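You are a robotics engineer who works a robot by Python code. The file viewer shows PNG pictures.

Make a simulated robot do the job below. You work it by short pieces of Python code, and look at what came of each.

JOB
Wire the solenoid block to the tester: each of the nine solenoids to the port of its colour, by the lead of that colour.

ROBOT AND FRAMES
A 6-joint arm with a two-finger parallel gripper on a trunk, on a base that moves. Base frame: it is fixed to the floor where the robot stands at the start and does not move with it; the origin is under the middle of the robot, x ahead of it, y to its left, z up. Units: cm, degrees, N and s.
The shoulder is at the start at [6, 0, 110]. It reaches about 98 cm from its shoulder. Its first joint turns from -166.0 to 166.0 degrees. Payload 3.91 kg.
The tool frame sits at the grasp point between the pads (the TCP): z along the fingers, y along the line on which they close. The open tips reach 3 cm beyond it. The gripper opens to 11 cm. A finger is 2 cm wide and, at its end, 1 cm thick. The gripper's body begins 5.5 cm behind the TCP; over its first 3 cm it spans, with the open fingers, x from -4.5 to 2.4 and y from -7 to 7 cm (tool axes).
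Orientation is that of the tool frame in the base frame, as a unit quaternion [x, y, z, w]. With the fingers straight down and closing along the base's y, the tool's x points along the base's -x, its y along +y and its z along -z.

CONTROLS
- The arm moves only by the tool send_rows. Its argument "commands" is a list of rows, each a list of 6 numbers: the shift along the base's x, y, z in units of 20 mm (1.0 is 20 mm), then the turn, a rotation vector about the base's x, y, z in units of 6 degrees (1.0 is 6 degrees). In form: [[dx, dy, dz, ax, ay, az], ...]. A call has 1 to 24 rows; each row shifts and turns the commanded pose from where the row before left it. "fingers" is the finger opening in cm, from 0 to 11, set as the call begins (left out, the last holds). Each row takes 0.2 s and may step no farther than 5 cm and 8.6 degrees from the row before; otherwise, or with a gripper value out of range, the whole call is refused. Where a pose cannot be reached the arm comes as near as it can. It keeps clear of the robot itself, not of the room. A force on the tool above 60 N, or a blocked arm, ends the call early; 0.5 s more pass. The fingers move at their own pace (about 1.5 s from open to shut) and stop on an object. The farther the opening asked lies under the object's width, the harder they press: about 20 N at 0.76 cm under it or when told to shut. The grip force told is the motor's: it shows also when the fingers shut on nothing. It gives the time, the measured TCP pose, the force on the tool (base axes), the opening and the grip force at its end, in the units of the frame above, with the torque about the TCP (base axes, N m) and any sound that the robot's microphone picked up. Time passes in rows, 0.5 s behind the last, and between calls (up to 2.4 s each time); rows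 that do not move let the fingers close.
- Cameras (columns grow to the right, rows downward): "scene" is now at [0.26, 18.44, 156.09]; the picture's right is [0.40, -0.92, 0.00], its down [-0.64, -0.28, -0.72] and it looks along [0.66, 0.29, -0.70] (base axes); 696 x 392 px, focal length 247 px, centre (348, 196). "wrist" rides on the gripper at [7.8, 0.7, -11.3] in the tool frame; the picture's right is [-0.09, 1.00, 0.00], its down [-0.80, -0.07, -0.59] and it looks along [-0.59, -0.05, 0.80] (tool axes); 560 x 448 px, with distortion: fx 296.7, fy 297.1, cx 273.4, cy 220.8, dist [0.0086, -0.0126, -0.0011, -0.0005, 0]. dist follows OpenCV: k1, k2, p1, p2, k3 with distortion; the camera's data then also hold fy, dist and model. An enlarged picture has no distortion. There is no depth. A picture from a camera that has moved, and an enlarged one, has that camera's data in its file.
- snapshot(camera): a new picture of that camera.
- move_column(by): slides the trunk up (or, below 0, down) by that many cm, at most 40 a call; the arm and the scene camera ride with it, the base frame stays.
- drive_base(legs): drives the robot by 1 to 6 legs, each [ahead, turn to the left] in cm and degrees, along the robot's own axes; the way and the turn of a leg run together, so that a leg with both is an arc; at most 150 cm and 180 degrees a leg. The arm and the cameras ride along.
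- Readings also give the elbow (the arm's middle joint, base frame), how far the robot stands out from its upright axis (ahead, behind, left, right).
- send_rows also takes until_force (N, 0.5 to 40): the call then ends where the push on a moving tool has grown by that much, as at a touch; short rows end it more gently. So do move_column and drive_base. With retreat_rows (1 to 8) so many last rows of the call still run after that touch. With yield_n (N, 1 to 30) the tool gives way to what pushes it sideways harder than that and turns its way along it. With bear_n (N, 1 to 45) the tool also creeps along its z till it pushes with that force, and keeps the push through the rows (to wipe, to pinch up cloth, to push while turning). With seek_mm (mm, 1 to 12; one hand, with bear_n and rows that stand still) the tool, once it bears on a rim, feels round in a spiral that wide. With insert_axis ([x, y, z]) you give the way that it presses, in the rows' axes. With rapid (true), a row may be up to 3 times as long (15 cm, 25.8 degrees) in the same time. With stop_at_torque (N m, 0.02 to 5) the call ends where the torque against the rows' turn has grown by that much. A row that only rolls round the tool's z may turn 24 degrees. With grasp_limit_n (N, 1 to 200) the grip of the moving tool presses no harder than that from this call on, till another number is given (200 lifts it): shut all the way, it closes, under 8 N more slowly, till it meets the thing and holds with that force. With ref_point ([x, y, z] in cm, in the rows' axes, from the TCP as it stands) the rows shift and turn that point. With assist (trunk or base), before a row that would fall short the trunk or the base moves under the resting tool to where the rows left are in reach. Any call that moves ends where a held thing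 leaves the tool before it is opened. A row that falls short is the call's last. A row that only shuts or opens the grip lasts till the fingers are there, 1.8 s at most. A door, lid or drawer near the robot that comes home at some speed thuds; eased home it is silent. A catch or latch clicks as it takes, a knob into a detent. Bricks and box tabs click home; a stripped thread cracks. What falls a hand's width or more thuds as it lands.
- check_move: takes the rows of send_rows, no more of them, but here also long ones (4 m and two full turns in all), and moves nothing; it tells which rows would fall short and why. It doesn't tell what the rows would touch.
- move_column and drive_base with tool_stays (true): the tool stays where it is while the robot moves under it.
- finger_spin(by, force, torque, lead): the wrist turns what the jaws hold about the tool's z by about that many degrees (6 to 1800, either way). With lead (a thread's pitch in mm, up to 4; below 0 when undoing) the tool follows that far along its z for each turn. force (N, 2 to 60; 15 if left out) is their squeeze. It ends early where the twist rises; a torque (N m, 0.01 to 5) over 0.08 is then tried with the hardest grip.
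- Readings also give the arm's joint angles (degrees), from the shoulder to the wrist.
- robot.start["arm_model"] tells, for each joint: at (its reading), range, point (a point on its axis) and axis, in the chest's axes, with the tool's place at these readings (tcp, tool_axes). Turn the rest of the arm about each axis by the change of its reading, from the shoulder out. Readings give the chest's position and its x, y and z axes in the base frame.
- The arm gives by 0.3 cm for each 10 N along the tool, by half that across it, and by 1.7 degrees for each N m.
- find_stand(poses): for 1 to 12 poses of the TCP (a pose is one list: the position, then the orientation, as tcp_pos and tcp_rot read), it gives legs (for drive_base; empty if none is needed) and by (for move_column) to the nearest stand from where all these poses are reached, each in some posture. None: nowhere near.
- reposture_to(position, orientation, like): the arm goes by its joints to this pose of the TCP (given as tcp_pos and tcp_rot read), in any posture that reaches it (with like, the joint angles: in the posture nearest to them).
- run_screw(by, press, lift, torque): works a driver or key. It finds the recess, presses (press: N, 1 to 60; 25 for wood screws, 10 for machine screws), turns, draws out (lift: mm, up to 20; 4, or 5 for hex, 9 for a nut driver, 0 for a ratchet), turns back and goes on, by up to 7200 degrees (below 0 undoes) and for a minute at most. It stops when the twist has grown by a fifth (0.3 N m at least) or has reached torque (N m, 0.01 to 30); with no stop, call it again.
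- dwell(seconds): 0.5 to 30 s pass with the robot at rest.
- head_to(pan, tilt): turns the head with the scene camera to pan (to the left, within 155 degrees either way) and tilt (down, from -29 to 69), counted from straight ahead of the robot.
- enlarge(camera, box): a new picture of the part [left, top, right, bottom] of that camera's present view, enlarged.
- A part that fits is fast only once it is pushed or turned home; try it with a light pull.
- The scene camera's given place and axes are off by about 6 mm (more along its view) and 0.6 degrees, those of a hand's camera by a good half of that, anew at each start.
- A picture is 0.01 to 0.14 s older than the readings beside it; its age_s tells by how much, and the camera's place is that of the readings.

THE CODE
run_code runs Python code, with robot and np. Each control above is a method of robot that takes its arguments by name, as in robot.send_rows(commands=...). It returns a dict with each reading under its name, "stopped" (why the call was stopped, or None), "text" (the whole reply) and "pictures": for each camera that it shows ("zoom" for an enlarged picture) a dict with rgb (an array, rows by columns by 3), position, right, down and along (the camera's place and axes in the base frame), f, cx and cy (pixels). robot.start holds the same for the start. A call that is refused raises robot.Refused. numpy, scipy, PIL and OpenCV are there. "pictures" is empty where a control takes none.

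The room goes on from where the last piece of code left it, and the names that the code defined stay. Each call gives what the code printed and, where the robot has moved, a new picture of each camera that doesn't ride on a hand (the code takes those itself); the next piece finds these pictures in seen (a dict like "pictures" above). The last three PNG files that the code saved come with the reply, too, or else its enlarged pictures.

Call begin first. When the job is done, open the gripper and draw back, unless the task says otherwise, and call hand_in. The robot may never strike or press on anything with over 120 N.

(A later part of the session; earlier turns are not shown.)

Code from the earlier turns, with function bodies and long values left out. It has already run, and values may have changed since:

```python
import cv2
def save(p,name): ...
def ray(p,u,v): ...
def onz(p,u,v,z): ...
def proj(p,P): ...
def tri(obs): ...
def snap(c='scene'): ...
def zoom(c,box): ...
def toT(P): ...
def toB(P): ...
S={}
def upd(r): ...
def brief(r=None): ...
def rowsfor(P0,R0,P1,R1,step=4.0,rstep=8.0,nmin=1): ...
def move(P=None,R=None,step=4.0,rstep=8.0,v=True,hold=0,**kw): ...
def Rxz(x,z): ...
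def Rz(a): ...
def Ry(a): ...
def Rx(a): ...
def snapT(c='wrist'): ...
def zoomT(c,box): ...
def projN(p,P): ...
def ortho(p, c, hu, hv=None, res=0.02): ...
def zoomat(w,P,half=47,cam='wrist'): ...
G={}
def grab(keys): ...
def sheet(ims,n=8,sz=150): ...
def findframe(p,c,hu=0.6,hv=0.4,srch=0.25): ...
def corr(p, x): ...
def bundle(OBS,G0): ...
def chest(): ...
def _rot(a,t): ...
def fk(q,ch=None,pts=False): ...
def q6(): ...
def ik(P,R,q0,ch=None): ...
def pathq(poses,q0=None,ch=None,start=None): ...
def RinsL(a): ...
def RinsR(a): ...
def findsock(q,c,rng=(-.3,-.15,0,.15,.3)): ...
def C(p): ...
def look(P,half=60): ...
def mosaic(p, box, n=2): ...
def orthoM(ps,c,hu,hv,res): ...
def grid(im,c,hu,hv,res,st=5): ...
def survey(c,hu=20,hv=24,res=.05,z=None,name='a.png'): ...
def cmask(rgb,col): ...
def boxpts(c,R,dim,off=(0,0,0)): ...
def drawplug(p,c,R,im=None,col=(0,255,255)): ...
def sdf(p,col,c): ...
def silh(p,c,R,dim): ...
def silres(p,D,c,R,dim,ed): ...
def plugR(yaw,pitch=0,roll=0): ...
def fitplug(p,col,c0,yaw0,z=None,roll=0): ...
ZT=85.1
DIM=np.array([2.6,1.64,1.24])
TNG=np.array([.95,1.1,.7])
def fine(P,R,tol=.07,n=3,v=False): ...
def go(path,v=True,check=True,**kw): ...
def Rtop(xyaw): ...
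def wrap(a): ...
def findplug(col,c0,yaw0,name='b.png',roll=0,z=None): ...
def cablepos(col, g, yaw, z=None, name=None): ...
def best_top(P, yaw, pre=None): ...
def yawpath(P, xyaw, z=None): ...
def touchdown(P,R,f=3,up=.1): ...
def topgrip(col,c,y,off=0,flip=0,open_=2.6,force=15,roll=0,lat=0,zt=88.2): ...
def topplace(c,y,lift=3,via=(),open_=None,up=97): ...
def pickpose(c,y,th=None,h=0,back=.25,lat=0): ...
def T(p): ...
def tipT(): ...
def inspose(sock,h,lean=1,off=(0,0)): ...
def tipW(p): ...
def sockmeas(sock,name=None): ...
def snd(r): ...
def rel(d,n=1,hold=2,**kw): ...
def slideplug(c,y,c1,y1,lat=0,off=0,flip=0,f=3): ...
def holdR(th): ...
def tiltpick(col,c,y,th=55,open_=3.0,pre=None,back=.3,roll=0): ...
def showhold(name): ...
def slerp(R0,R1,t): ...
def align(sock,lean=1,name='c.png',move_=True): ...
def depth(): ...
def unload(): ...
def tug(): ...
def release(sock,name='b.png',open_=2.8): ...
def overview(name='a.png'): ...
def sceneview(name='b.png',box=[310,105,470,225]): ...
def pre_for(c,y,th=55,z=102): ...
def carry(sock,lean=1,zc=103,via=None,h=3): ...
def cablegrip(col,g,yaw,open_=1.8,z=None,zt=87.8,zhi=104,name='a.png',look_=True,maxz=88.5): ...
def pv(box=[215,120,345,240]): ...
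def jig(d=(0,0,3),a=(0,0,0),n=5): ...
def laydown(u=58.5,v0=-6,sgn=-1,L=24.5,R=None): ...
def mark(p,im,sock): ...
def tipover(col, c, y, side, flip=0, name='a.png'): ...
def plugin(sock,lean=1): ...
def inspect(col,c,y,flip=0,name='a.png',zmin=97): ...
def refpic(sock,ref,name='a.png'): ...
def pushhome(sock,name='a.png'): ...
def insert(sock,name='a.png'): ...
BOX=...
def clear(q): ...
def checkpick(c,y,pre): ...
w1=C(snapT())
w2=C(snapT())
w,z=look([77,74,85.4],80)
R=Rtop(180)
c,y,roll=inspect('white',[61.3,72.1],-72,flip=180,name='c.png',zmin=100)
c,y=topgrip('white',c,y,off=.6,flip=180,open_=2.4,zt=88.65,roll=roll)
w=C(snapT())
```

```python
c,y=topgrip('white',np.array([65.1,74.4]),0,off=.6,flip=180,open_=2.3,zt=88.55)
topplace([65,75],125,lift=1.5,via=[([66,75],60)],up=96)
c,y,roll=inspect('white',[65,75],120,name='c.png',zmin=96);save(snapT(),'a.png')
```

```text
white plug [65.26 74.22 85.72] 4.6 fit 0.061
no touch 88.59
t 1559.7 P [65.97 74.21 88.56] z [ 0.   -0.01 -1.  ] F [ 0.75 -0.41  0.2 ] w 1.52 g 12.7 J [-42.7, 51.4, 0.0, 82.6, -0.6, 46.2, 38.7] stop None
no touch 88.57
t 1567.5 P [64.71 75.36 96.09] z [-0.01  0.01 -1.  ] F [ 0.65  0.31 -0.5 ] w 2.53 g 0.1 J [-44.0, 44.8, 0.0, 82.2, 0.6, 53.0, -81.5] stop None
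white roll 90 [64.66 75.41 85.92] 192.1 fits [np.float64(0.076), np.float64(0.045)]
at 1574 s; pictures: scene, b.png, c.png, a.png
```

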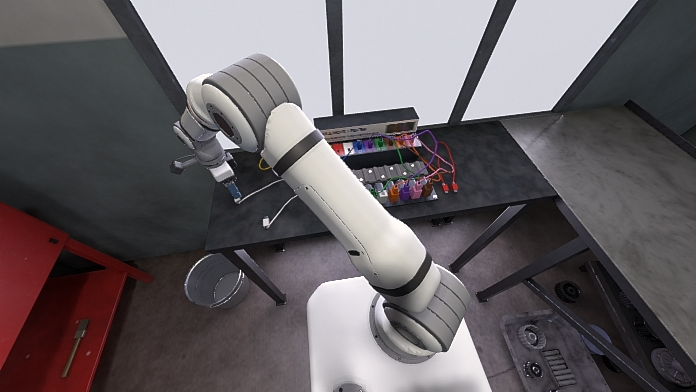

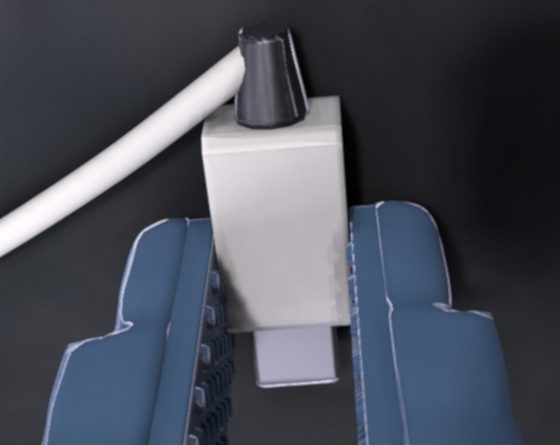

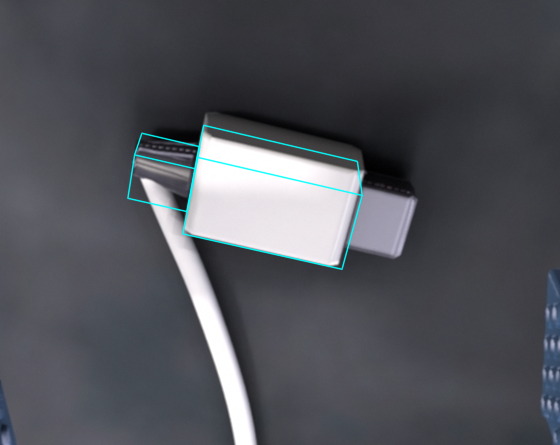

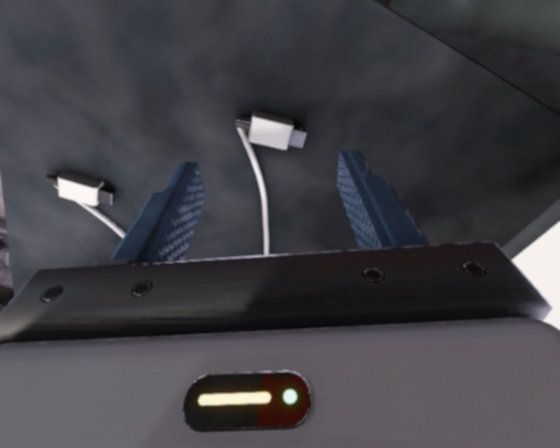

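```python
def turnaboutcone(c,y,y1,shift=(0,0),n=4,up=96):
    cone=np.array(c[:2])-2.2*plugR(y).apply([1,0,0])[:2]
    ps=[(cone+np.array(shift)*t+2.2*plugR(y+(y1-y)*t).apply([1,0,0])[:2],y+(y1-y)*t) for t in np.linspace(0,1,n+1)[1:]]
    topplace(*ps[-1],lift=1.2,via=ps[:-1],up=up);return ps[-1]
go([(S['P']+[0,0,2],S['R'])],v=False)
c,y=topgrip('white',np.array([64.7,75.4]),12,off=.5,flip=180,open_=2.4,zt=88.55)
c,y=turnaboutcone(c,y,115,shift=(-.3,.4))
c,y,roll=inspect('white',c,y,name='c.png',zmin=96);save(snapT(),'a.png')
```

```text
white plug [64.88 75.61 85.72] 11.9 fit 0.04
no touch 88.4
t 1582.4 P [65.39 75.72 88.54] z [-0.  0. -1.] F [-0.09  0.72 -0.4 ] w 1.5 g 12.9 J [-43.8, 51.9, 0.0, 81.4, 0.3, 46.6, 31.6] stop None
no touch 88.57
t 1590.6 P [61.4  78.06 96.08] z [ 0.  0. -1.] F [ 0.11 -0.62 -0.6 ] w 2.53 g 0.0 J [-47.9, 44.1, 0.0, 83.3, 0.3, 52.4, -67.7] stop None
white roll 90 [61.41 77.99 85.92] 25.2 fits [np.float64(0.082), np.float64(0.056)]
at 1597 s; pictures: scene, b.png, c.png, a.png
```

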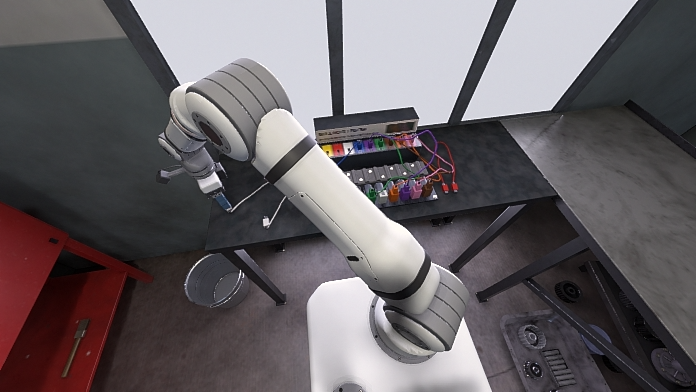

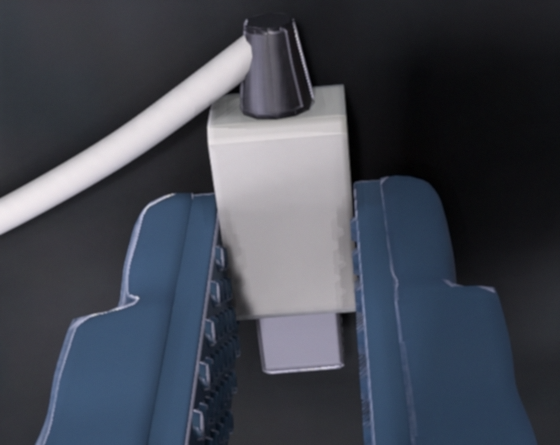

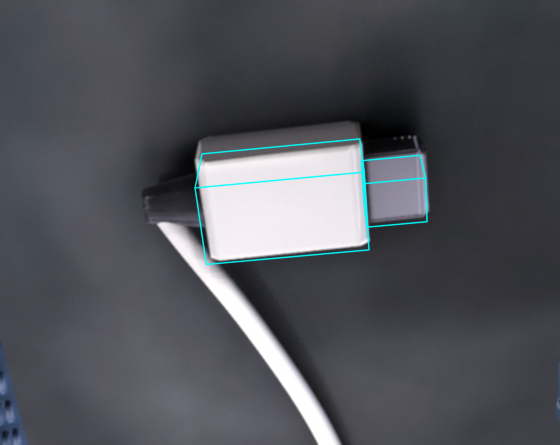

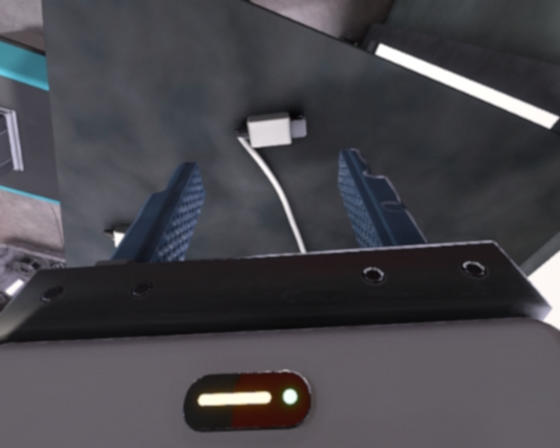

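```python
w=snapT();save(w,'a.png')
```

```text
at 1597 s; pictures: a.png
```

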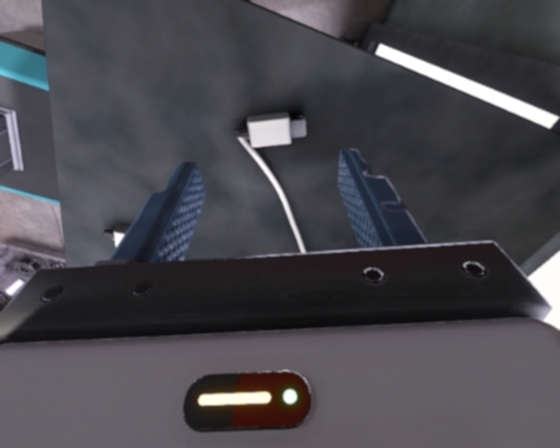

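```python
go([([61,75,104],S['R'])],v=False)
go(yawpath([60,62,110],180)+[([60,62,110],Ry(5)*Rtop(180))],fingers=11,hold=3)
ps=survey([66,62],hu=22,hv=24,name='a.png')
save(snapT(),'b.png')
```

```text
t 1600.9 P [ 59.98  61.87 110.1 ] z [-0.09 -0.   -1.  ] F [ 0.27 -0.24  0.4 ] w 11.02 g 0.0 J [-35.6, 21.1, 0.0, 99.1, 3.0, 63.9, 34.3] stop None
at 1601 s; pictures: scene, a.png, b.png
```

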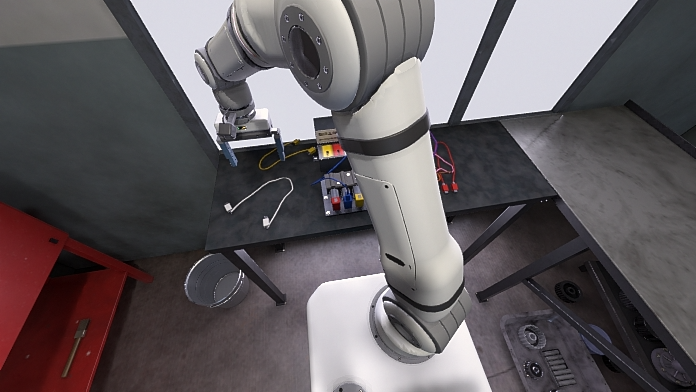

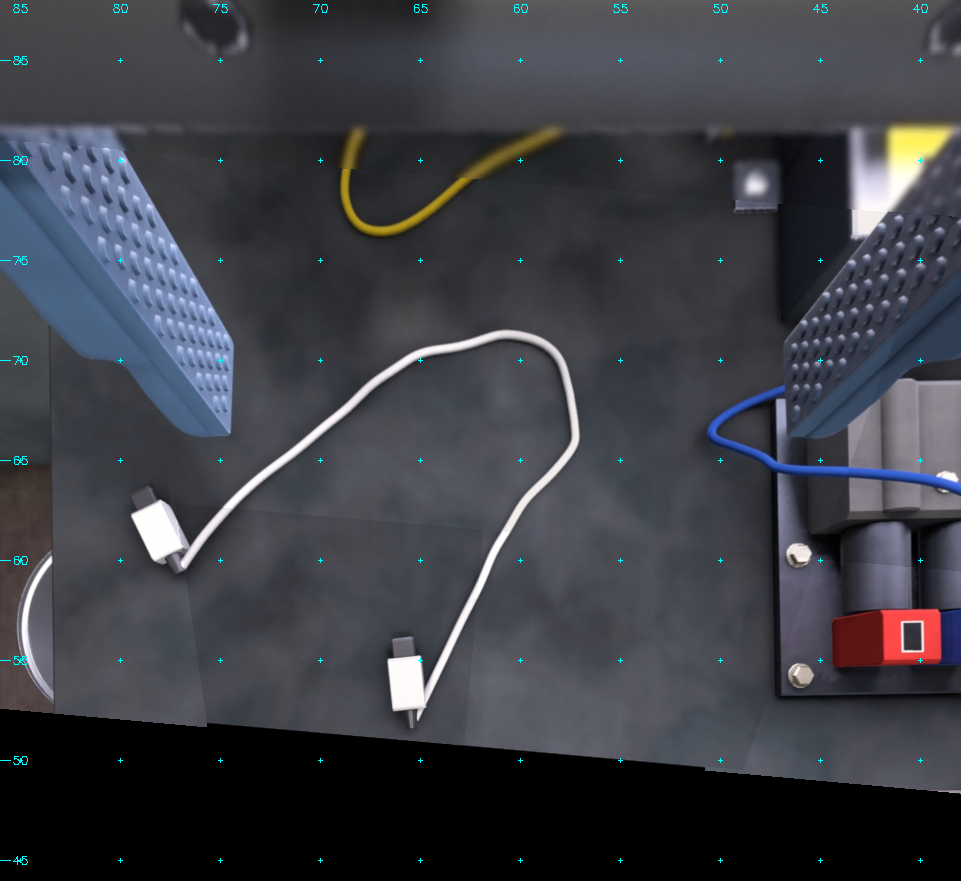

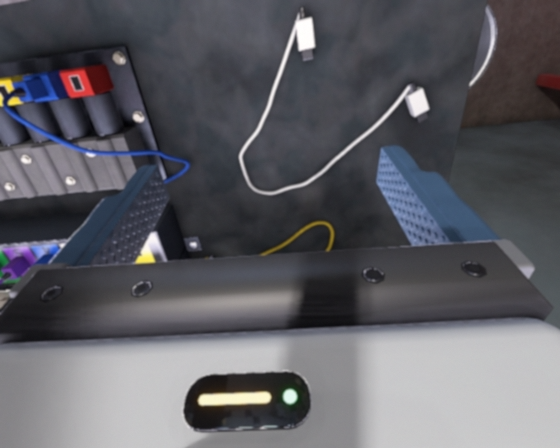

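```python
c,y=topgrip('white',np.array([61.4,78.0,ZT+.6]),27,off=0,flip=180,open_=2.6,zt=88.55)
print(S['r']['width'])
```

```text
white plug [61.33 78.12 85.72] 25.9 fit 0.06
no touch 88.54
t 1608.8 P [61.56 78.1  88.55] z [ 0. -0. -1.] F [0.67 0.41 1.1 ] w 1.51 g 12.8 J [-48.0, 50.8, 0.0, 83.7, -0.2, 45.6, 22.2] stop None
1.51
at 1609 s; pictures: scene, a.png, b.png
```

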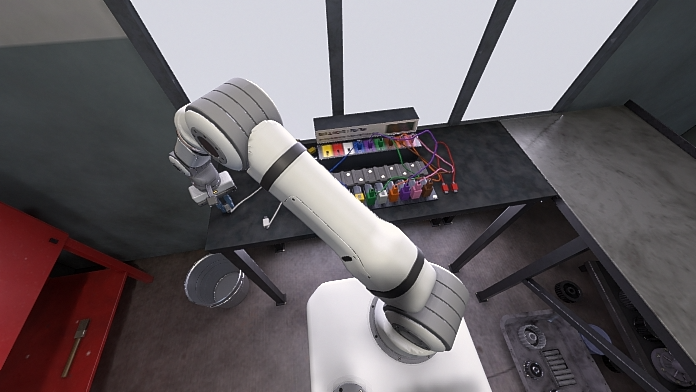

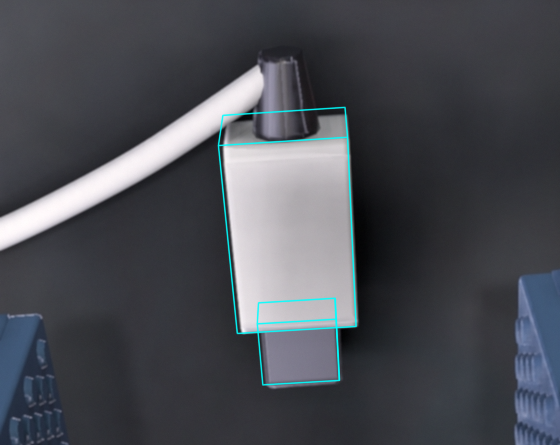

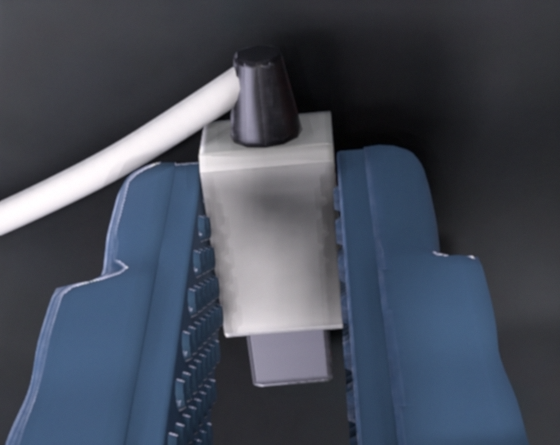

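```python
from PIL import Image as _I
def cat(ims,name,h=400):
    o=[cv2.resize(i,(int(i.shape[1]*h/i.shape[0]),h)) for i in ims];save(np.concatenate(o,1),name)
ims=[]
for P in ([62,76.5,94],[63,74,100],[64,71,106]):
    go([(P,S['R'])],step=1.5,hold=2)
    ims.append(look(S['P']+S['R'].apply([1,0,4]),110)[1]['rgb'])
cat(ims,'a.png')
save(zoomT('scene',[170,110,330,240]),'b.png')
```

```text
t 1610.1 P [61.91 76.52 94.14] z [ 0. -0. -1.] F [ 0.21  0.07 -0.3 ] w 1.51 g 12.9 J [-46.7, 44.9, 0.0, 85.4, -0.2, 49.8, 20.8] stop None
t 1611.7 P [62.97 74.03 99.87] z [ 0. -0. -1.] F [ 0.02 -0.51  0.1 ] w 1.51 g 13.2 J [-44.3, 39.2, 0.0, 86.0, -0.2, 54.9, 18.4] stop None
t 1613.4 P [ 63.97  71.06 106.01] z [ 0. -0. -1.] F [ 0.1  -0.01  0.1 ] w 1.51 g 12.6 J [-41.5, 33.2, 0.0, 86.1, -0.2, 60.7, 15.5] stop None
at 1613 s; pictures: scene, a.png, b.png
```

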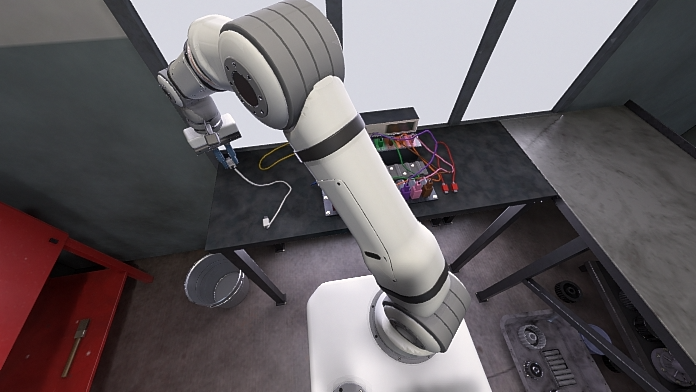

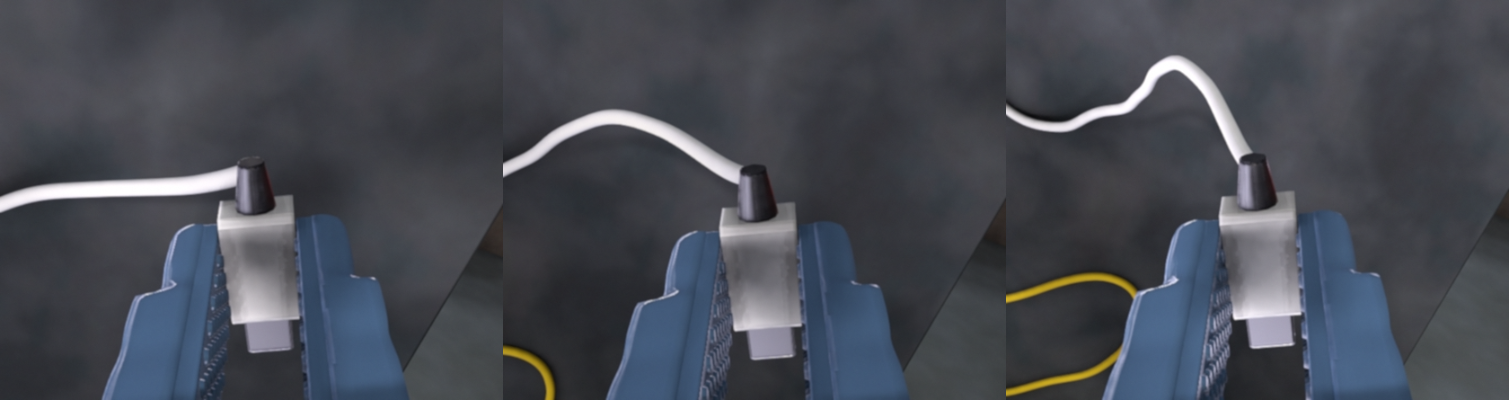

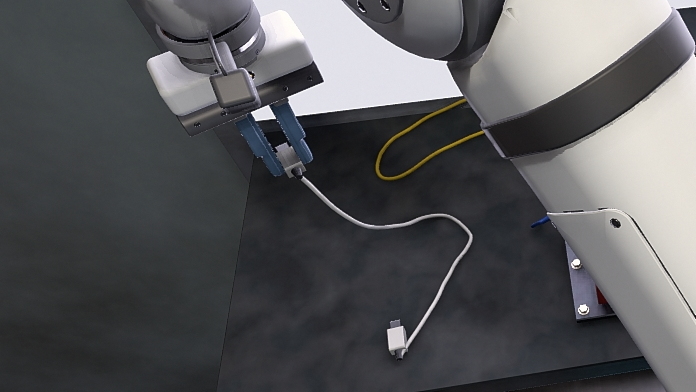

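```python
save(zoomT('scene',[360,110,480,210]),'a.png')
```

```text
at 1613 s; pictures: a.png
```

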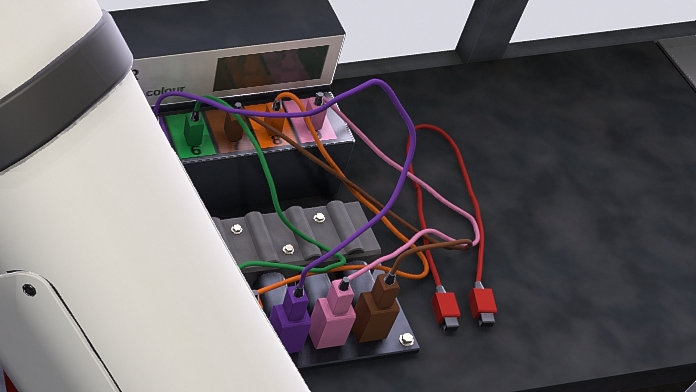

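```python
ims=[]
for P,yy in (([65,70,106],80),([65,71,104],130),([63,75,96],130),([62,77,91],130)):
    go([(P,Rtop(yy+180))],step=1.5,rstep=6,hold=2)
    ims.append(look(S['P']+S['R'].apply([1,0,4]),110)[1]['rgb'])
cat(ims,'a.png',340)
save(zoomT('scene',[170,110,330,240]),'b.png')
```

```text
t 1615.8 P [ 64.98  69.89 106.01] z [-0. -0. -1.] F [-0.5   0.68 -0.7 ] w 1.51 g 12.8 J [-40.0, 33.4, 0.0, 85.9, 0.0, 60.8, -40.0] stop None
t 1618.2 P [ 64.93  70.89 104.15] z [-0.01  0.   -1.  ] F [-0.88  0.23 -0.6 ] w 1.51 g 13.5 J [-40.8, 35.5, 0.0, 85.5, 0.3, 59.2, -89.0] stop None
t 1620.2 P [63.1  75.16 95.89] z [-0. -0. -1.] F [-0.01  0.61 -0.4 ] w 1.51 g 13.2 J [-44.9, 43.2, 0.0, 85.6, 0.3, 51.4, -85.4] stop None
t 1621.7 P [61.85 77.07 91.09] z [ 0. -0. -1.] F [-0.25  0.34 -0.3 ] w 1.51 g 13.1 J [-47.0, 47.8, 0.0, 85.1, -0.2, 46.9, -83.0] stop None
at 1622 s; pictures: scene, a.png, b.png
```

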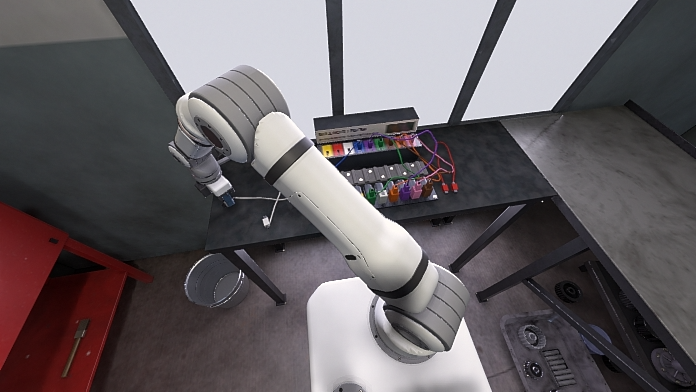

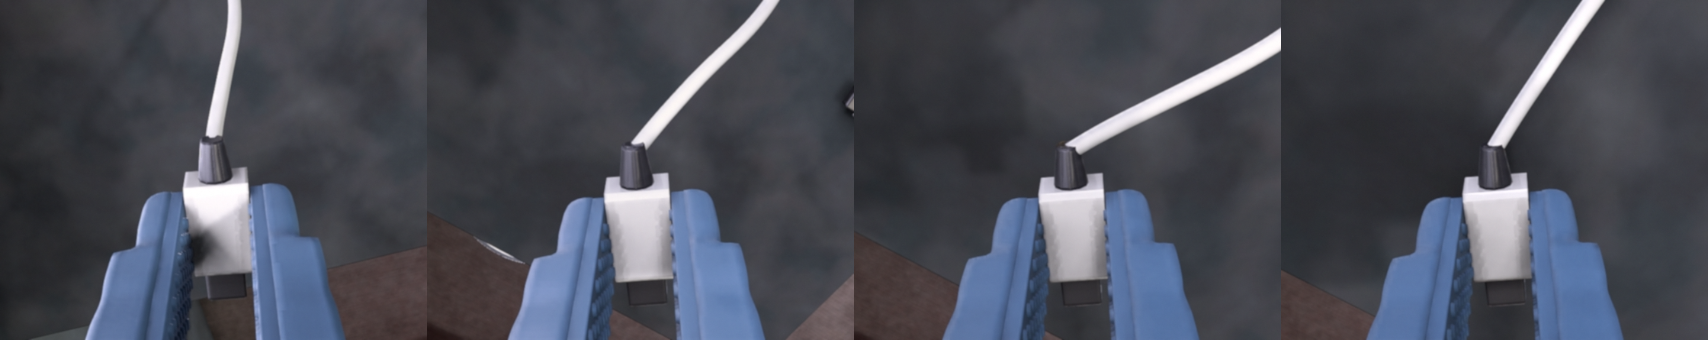

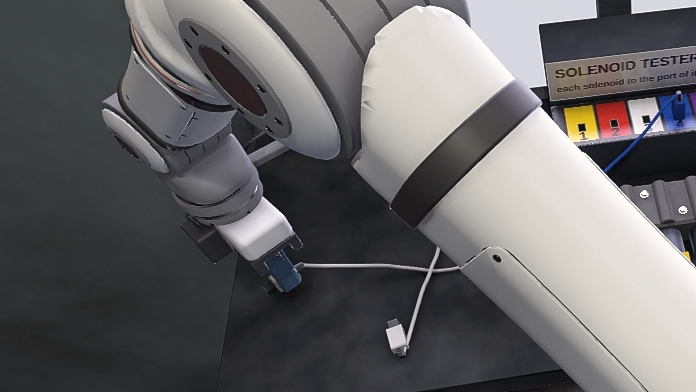

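```python
R=Rtop(130+180)
go([([62.5,76.3,89.6],R)],step=1,v=False)
touchdown([62.5,76.3,88.5],R,4)
ims=[look(S['P']+S['R'].apply([1,0,4]),110)[1]['rgb']]
move(fingers=2.4,hold=4,v=False)
ims.append(look(S['P']+S['R'].apply([1,0,4]),110)[1]['rgb'])
go([([62.5,76.3,93],R)],hold=2,v=False)
ims.append(look([62.5,76.3,85.7],110)[1]['rgb'])
cat(ims,'b.png',340)
go([([62,74,104],S['R'])],v=False)
go(yawpath([60,62,110],180)+[([60,62,110],Ry(5)*Rtop(180))],fingers=11,hold=3)
ps=survey([66,62],hu=22,hv=24,name='a.png')
```

```text
STOP: stopped in row 3: the force on the tool changed by as much as was asked; the commanded pose now lies on the ro
touch 88.62
t 1632.1 P [ 59.95  61.89 109.91] z [-0.09  0.   -1.  ] F [ 0.01  0.1  -0.2 ] w 10.98 g 0.0 J [-35.5, 21.3, 0.0, 99.3, 3.3, 63.4, 33.6] stop None
at 1632 s; pictures: scene, b.png, a.png
```

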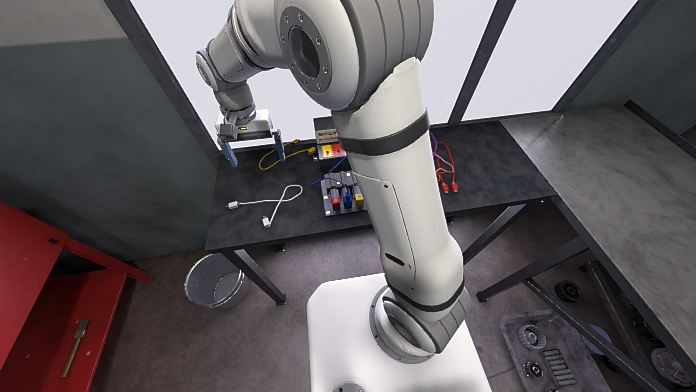

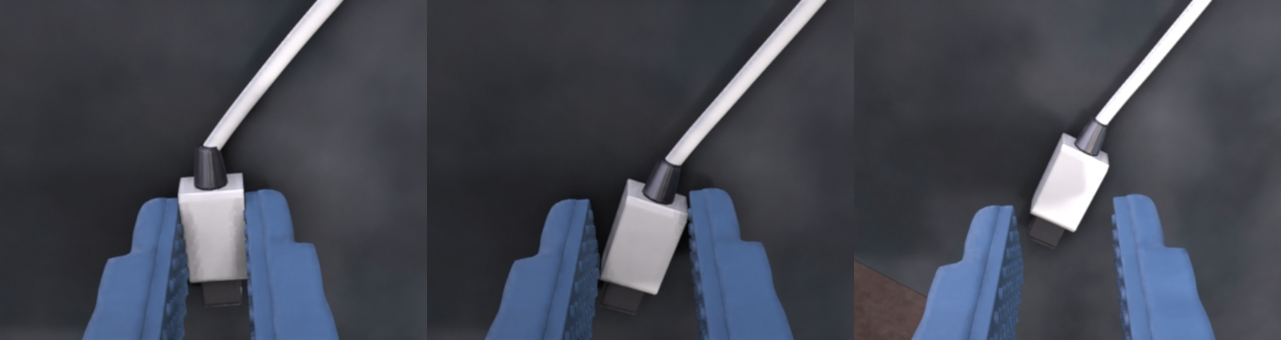

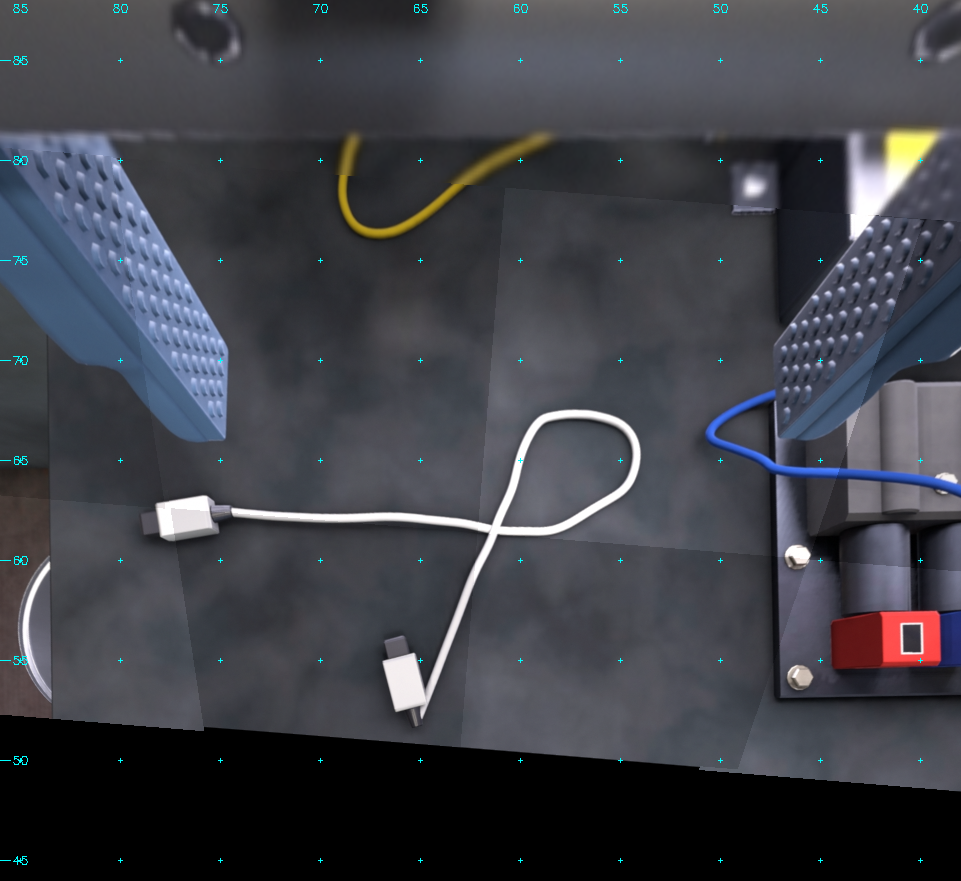

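```python
c,y,roll=inspect('white',np.array([62.2,76.6]),100,flip=0)
print(checkpick(c,y,pre_for(c,y)));print(BOX)
```

```text
white roll 0 [62.42 76.14 85.72] 99.7 fits [np.float64(0.057), np.float64(0.084)]
pick [-29.2   52.32 103.23  90.78  50.59  30.32] margins [119.59  65.68  42.    73.22  58.06  47.38] {'deck': 13.9, 'panel': 17.0, 'block': 14.9, 'window': 21.9}
True
{'deck': ([72, 9.5, 85], [79.5, 47.4, 92.2]), 'panel': ([79.3, 9.5, 85], [87, 47.4, 98.7]), 'block': ([54.5, 11, 85], [68.6, 45.5, 90.6]), 'window': ([87.5, -60, 0], [100, 120, 200])}
at 1636 s; pictures: scene, a.png
```

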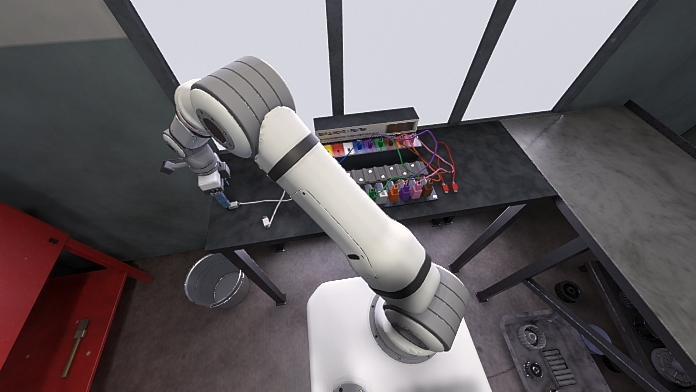

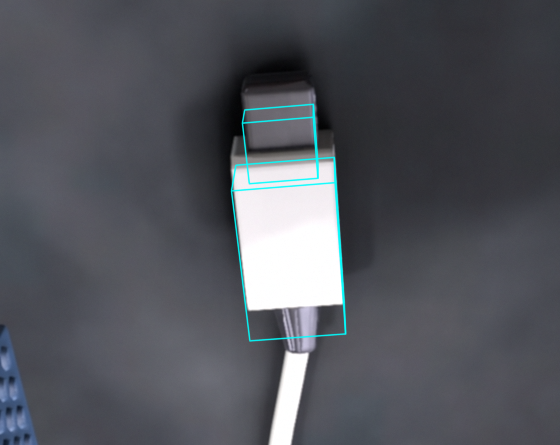

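```python
print(DIM,TNG,ZT)
c=c+plugR(y).apply([.35,0,0])
P1,R1=pickpose(c,y,55,h=4,back=.3)
go([(S['P']+[0,0,3],S['R']),(P1+[0,0,2],R1),(P1,R1)],fingers=3,hold=2)
w,z=look(c,60)
c2,y2,sc=fitplug(z,'white',c,y);print(c,c2,y2,sc)
save(drawplug(z,c2,plugR(y2)),'a.png')
```

```text
[2.6  1.64 1.24] [0.95 1.1  0.7 ] 85.1
t 1638.3 P [62.49 74.29 91.63] z [-0.13  0.81 -0.57] F [-0.04  0.41 -0.3 ] w 3.04 g 0.0 J [-29.5, 47.3, 0.0, 104.9, 88.8, 50.5, 34.4] stop None
[62.37 76.49 85.72] [62.21 76.52 85.72] 101.49355391126305 0.0606565068261716
at 1638 s; pictures: scene, a.png
```

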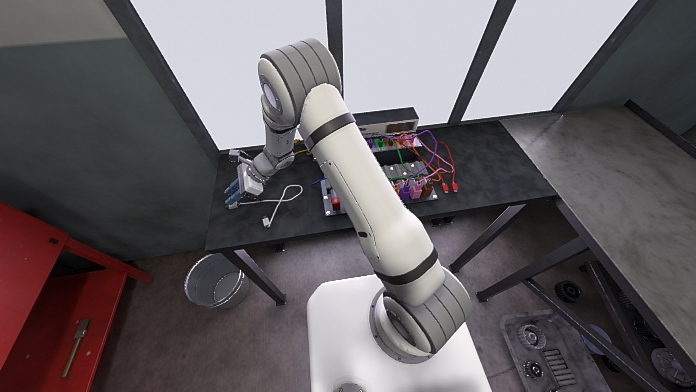

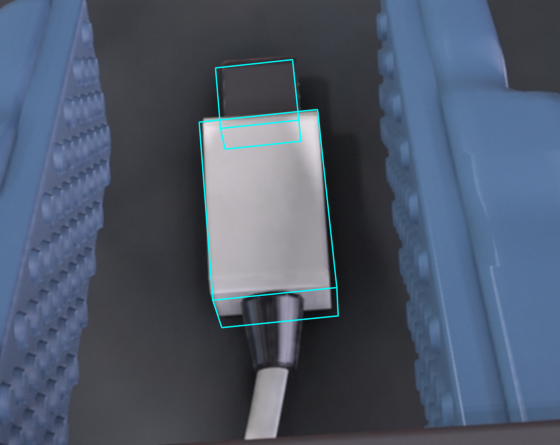

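```python
WT=[118]
_cm0=cmask
def cmask(rgb,col):
    if col=='white':
        h,s,v=[x.astype(int) for x in cv2.split(cv2.cvtColor(cv2.GaussianBlur(rgb,(0,0),1),cv2.COLOR_RGB2HSV))]
        return (s<50)&(v>WT[0])
    return _cm0(rgb,col)
c2,y2,sc=fitplug(z,'white',c,y);print(c2,y2,sc)
save(drawplug(z,c2,plugR(y2)),'c.png')
tiltpick('white',c2,y2,open_=3.0,pre=[],back=.3)
```

```text
[62.2  76.54 85.72] 101.19370165635777 0.045348845605498934
white plug [62.31 76.57 85.72] 101.1 fit 0.058
white plug [62.33 76.39 85.72] 101.4 fit 0.057
STOP: stopped in row 5: the force on the tool changed by as much as was asked; the commanded pose now lies on the ro
touch 87.48
corner z 85.02786769556785
in tool [-0.39  0.05  2.97] along 0.32 hold [-0.43  0.04  2.93]
t 1644.7 P [62.67 74.23 87.55] z [-0.16  0.8  -0.58] F [ 0.28 -0.85 -0.3 ] w 1.5 g 20.3 J [-29.3, 52.6, 0.0, 102.4, 89.0, 51.1, 31.4] stop None
at 1646 s; pictures: scene, c.png, a.png, b.png
```

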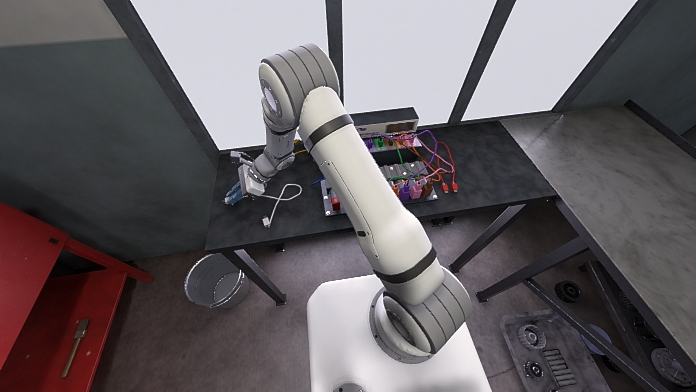

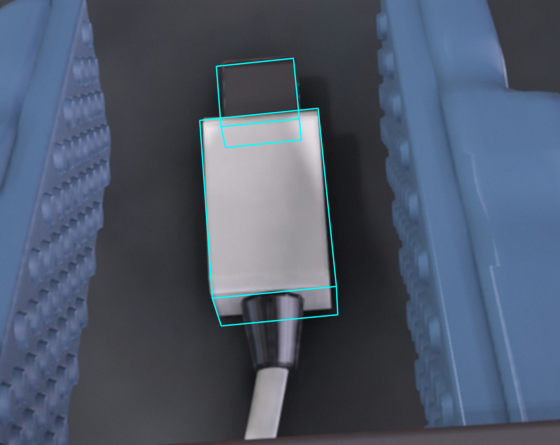

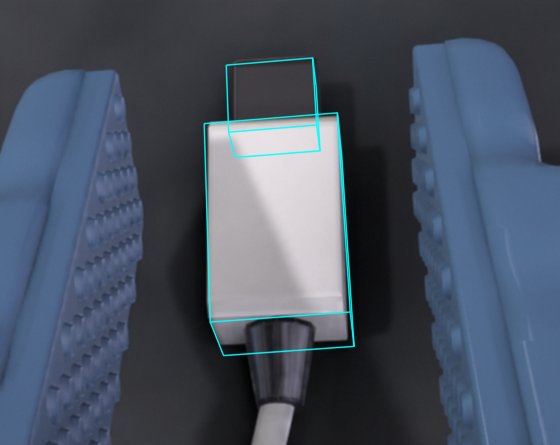

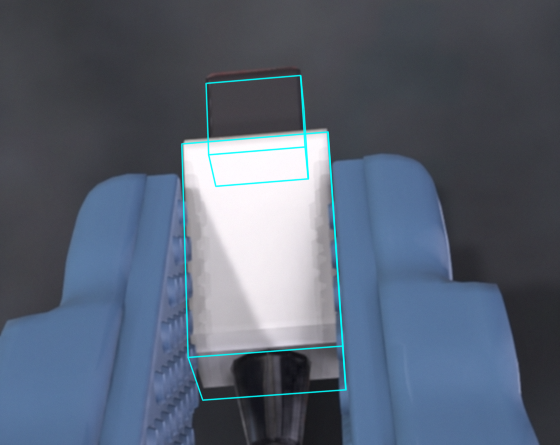

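```python
go([([64,72,98],slerp(S['R'],Rtop(100),.5)),([70,66,110],Rtop(100))],step=2,rstep=6,hold=2)
i1=zoomT('scene',[200,110,380,240])['rgb']
carry('p2',zc=105,via=[([74,50,107],RinsL(15))])
i2=zoomT('scene',[200,110,380,240])['rgb']
cat([i1,i2],'a.png')
save(mark(snapT(),snapT()['rgb'].copy(),'p2'),'b.png')
```

```text
t 1648.8 P [ 69.86  66.08 110.08] z [ 0.  0. -1.] F [-0.65  0.4  -0.3 ] w 1.5 g 20.5 J [-34.3, 33.5, 0.0, 79.1, 0.0, 67.4, 113.9] stop None
t 1655.4 P [75.12 38.04 99.48] z [ 0.   -0.57 -0.82] F [ 0.3  -0.04 -0.9 ] w 1.5 g 20.1 J [-17.9, 39.6, 0.0, 92.6, -37.0, 64.8, 128.3] stop None
at 1655 s; pictures: scene, a.png, b.png
```

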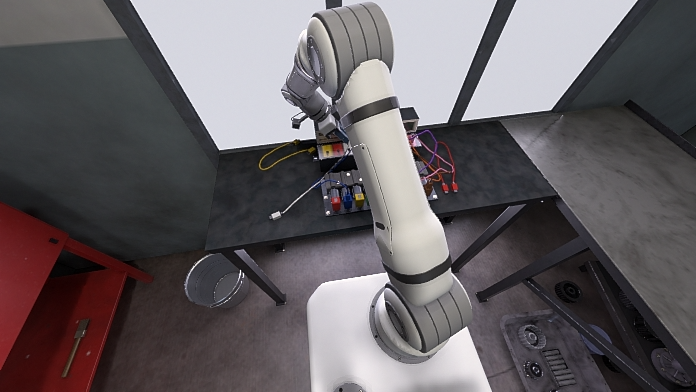

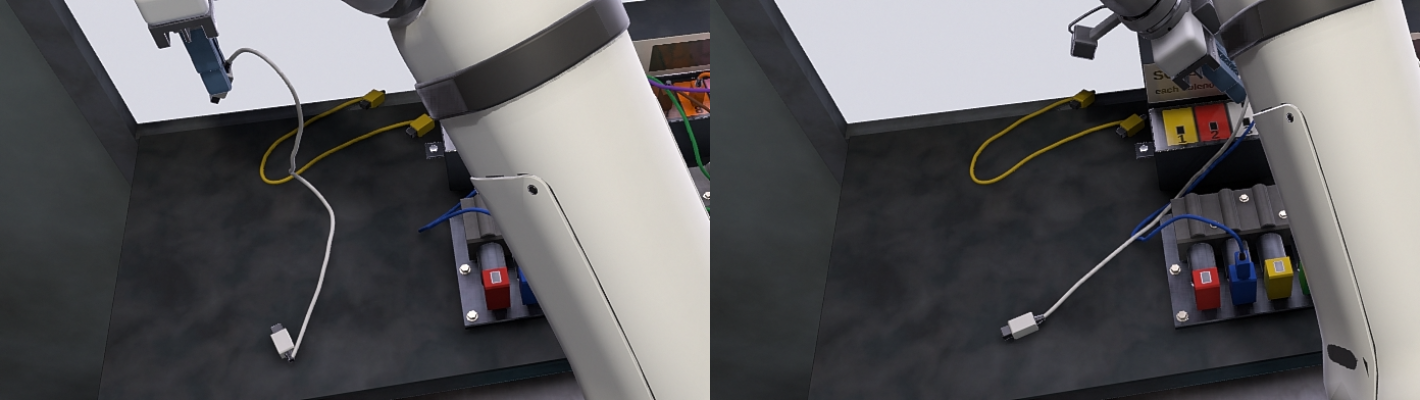

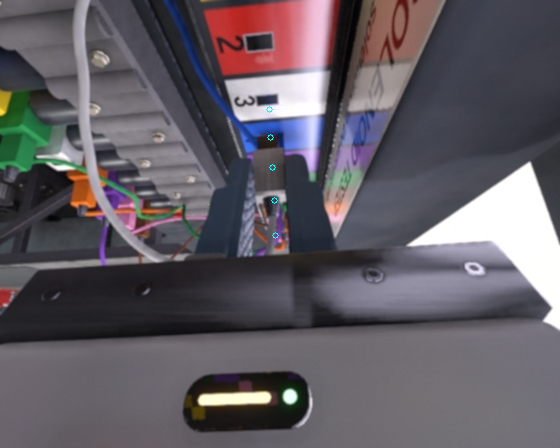

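```python
print(align('p2',1));print(S['h'],S['zdeck'])
```

```text
p2 ok False seen-model [ 0.06 -0.14  0.  ] size [1.4  1.11] q 1 | sock-tip [ 0.03 -0.24 -1.23] by size [ 0.07  0.79 -0.46] | reading tip [0.05 0.13 1.15]
False
1.3457806026661843 94.69421939733382
at 1657 s; pictures: scene, c.png
```

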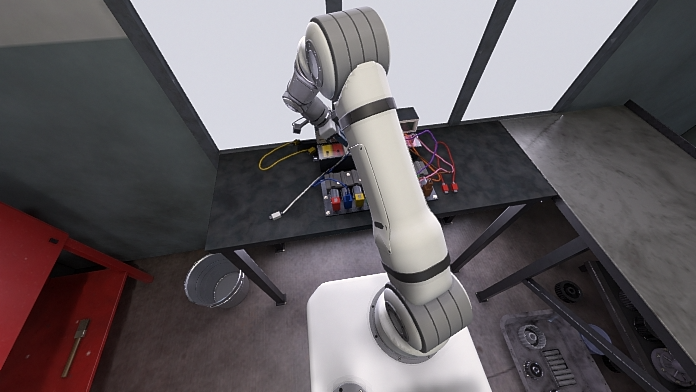

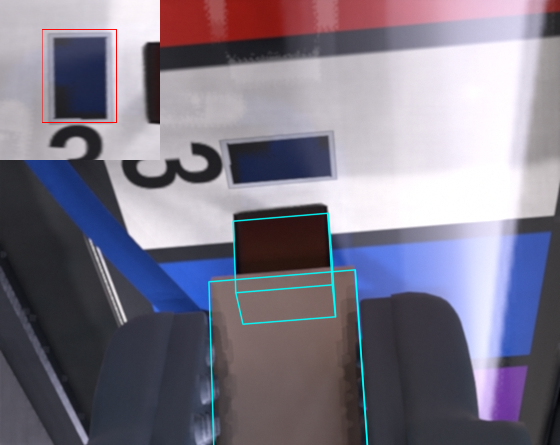

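```python
w,z=look(G['p2']+[0,0,1.0],60)
im=ortho(z,G['p2'],1.3,1.3,.005) if False else None
```

```text
at 1657 s; pictures: 2004_zoom.png
```

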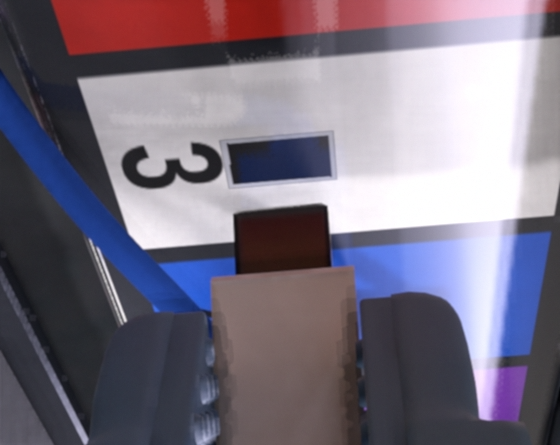

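```python
def darkbox(p,c):
    res=.01;im=ortho(p,c,1.2,res=res);g=cv2.GaussianBlur(im.min(2).astype(np.float32),(0,0),1.2);n=g.shape[0]//2
    pv=g[n-30:n+30].mean(0);pu=g[:,n-15:n+15].mean(1)
    def edges(pr):
        lo=np.median(pr[n-12:n+12]);out=[]
        for s in(-1,1):
            i=n
            while pr[i]<lo+35 and 0<i<len(pr)-1:i+=s
            hi=max(pr[i:i+s*8:s]);th=(lo+hi)/2;i=n
            while pr[i]<th:i+=s
            out.append(i-s*(pr[i]-th)/(pr[i]-pr[i-s]))
        return out
    l,r=edges(pv);t,b=edges(pu);im=im.copy();cv2.rectangle(im,(int(l),int(t)),(int(r),int(b)),(255,0,0),1)
    return np.array([c[0]+(n-(t+b)/2)*res,c[1]+(n-(l+r)/2)*res,c[2]]),((b-t)*res,(r-l)*res),im
w,z2=look(G['p2']+[0,1.9,0.3],60)
t=tipW(z2);ims=[]
P,sz,qq,im,ok=findsock(z2,G['p1'].copy());k=1.3/sz[0];P2=z2['position']+(P-z2['position'])*k;ims.append(im)
print('p1 rim',ok,P-G['p1'],sz,'-> p2-tip',P+G['p2']-G['p1']-t,P2+G['p2']-G['p1']-t)
for s_ in('p1','p2'):
    Pd,szd,im=darkbox(z2,G[s_]+(P-G['p1']));ims.append(im);print(s_,'dark',Pd-G[s_],szd)
cat(ims,'a.png');save(z2,'b.png')
```

```text
p1 rim True [ 0.03 -0.15  0.  ] (np.float64(1.3024946887791158), np.float64(0.8791621774435043)) -> p2-tip [ 0.   -0.25 -1.23] [ 0.   -0.23 -1.21]
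p1 dark [ 0.03 -0.15  0.  ] (np.float32(1.2294848), np.float32(0.80203164))
p2 dark [ 0.03 -0.15  0.  ] (np.float32(1.2188791), np.float32(0.7817734))
at 1657 s; pictures: a.png, b.png
```

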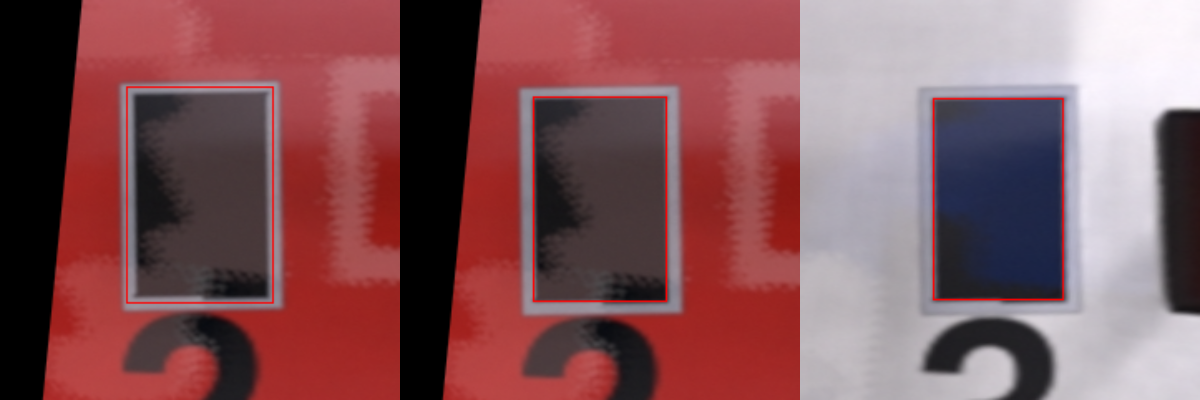

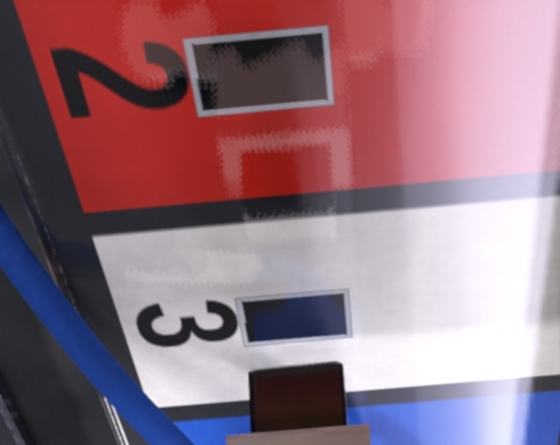

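```python
rel([0,-.2,0],1,2)
w,z2=look(G['p2']+[0,1.9,0.3],60);t=tipW(z2)
P,sz,qq,im,ok=findsock(z2,G['p1'].copy());k=1.3/sz[0];P2=z2['position']+(P-z2['position'])*k
e=.5*(P+P2)+G['p2']-G['p1']-t;print(ok,e)
if ok and abs(e[0])<.08 and abs(e[1])<.09:
    S['h']=-e[2]-.05;S['zdeck']=S['P'][2]-S['h']
    print(insert('p2'));print(depth())
```

```text
True [ 0.02  0.03 -1.29]
first stop depth 0.34 [-1.55  0.43 -1.9 ] True
push travel 0.42 [-0.89 -0.57  3.3 ] True []
push travel 0.83 [-0.83 -0.79  3.4 ] True []
push travel 0.83 [-0.78 -0.49  3.9 ] True []
True
1.173639495831992
at 1668 s; pictures: scene, a.png
```

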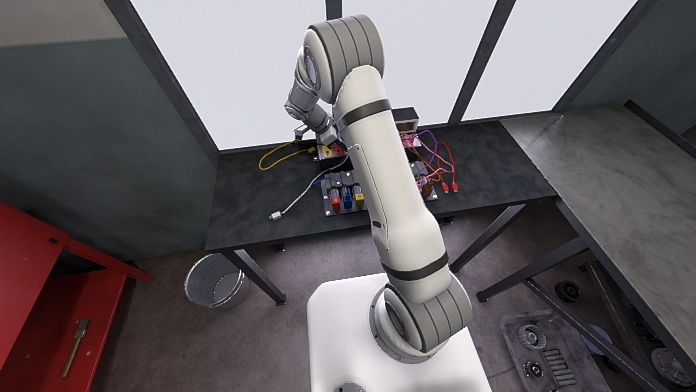

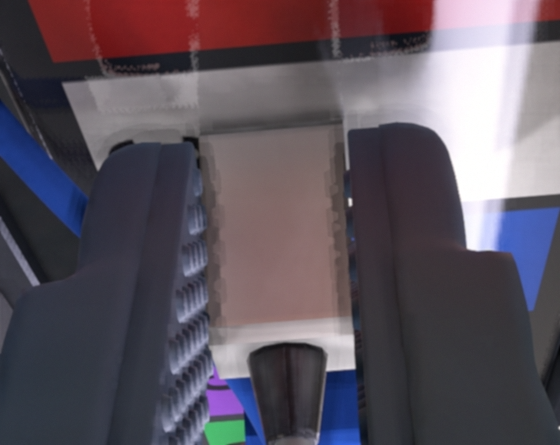

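```python
tug();release('p2','b.png')
go([([70,50,112],Rtop(110))]+[([64,58,112],Rtop(150)),([58,56,110],Ry(5)*Rtop(180))],fingers=11,hold=3)
ps=survey([63,50],hu=18,hv=26,name='a.png')
```

```text
tug [-1.06  0.07 -4.85] depth 1.16 1.15 1.17
t 1678.5 P [ 75.1   42.33 106.97] z [ 0.01 -0.57 -0.82] F [-0.05  0.31 -0.1 ] w 2.83 g 0.1 J [-22.1, 35.4, 0.0, 86.8, -33.6, 74.7, 125.1] stop None
t 1682.2 P [ 57.89  56.06 110.16] z [-0.08 -0.   -1.  ] F [-0.41 -0.04  0.6 ] w 10.98 g 0.1 J [-31.3, 14.6, 0.0, 108.7, 2.7, 60.7, 29.6] stop None
at 1682 s; pictures: scene, b.png, a.png
```

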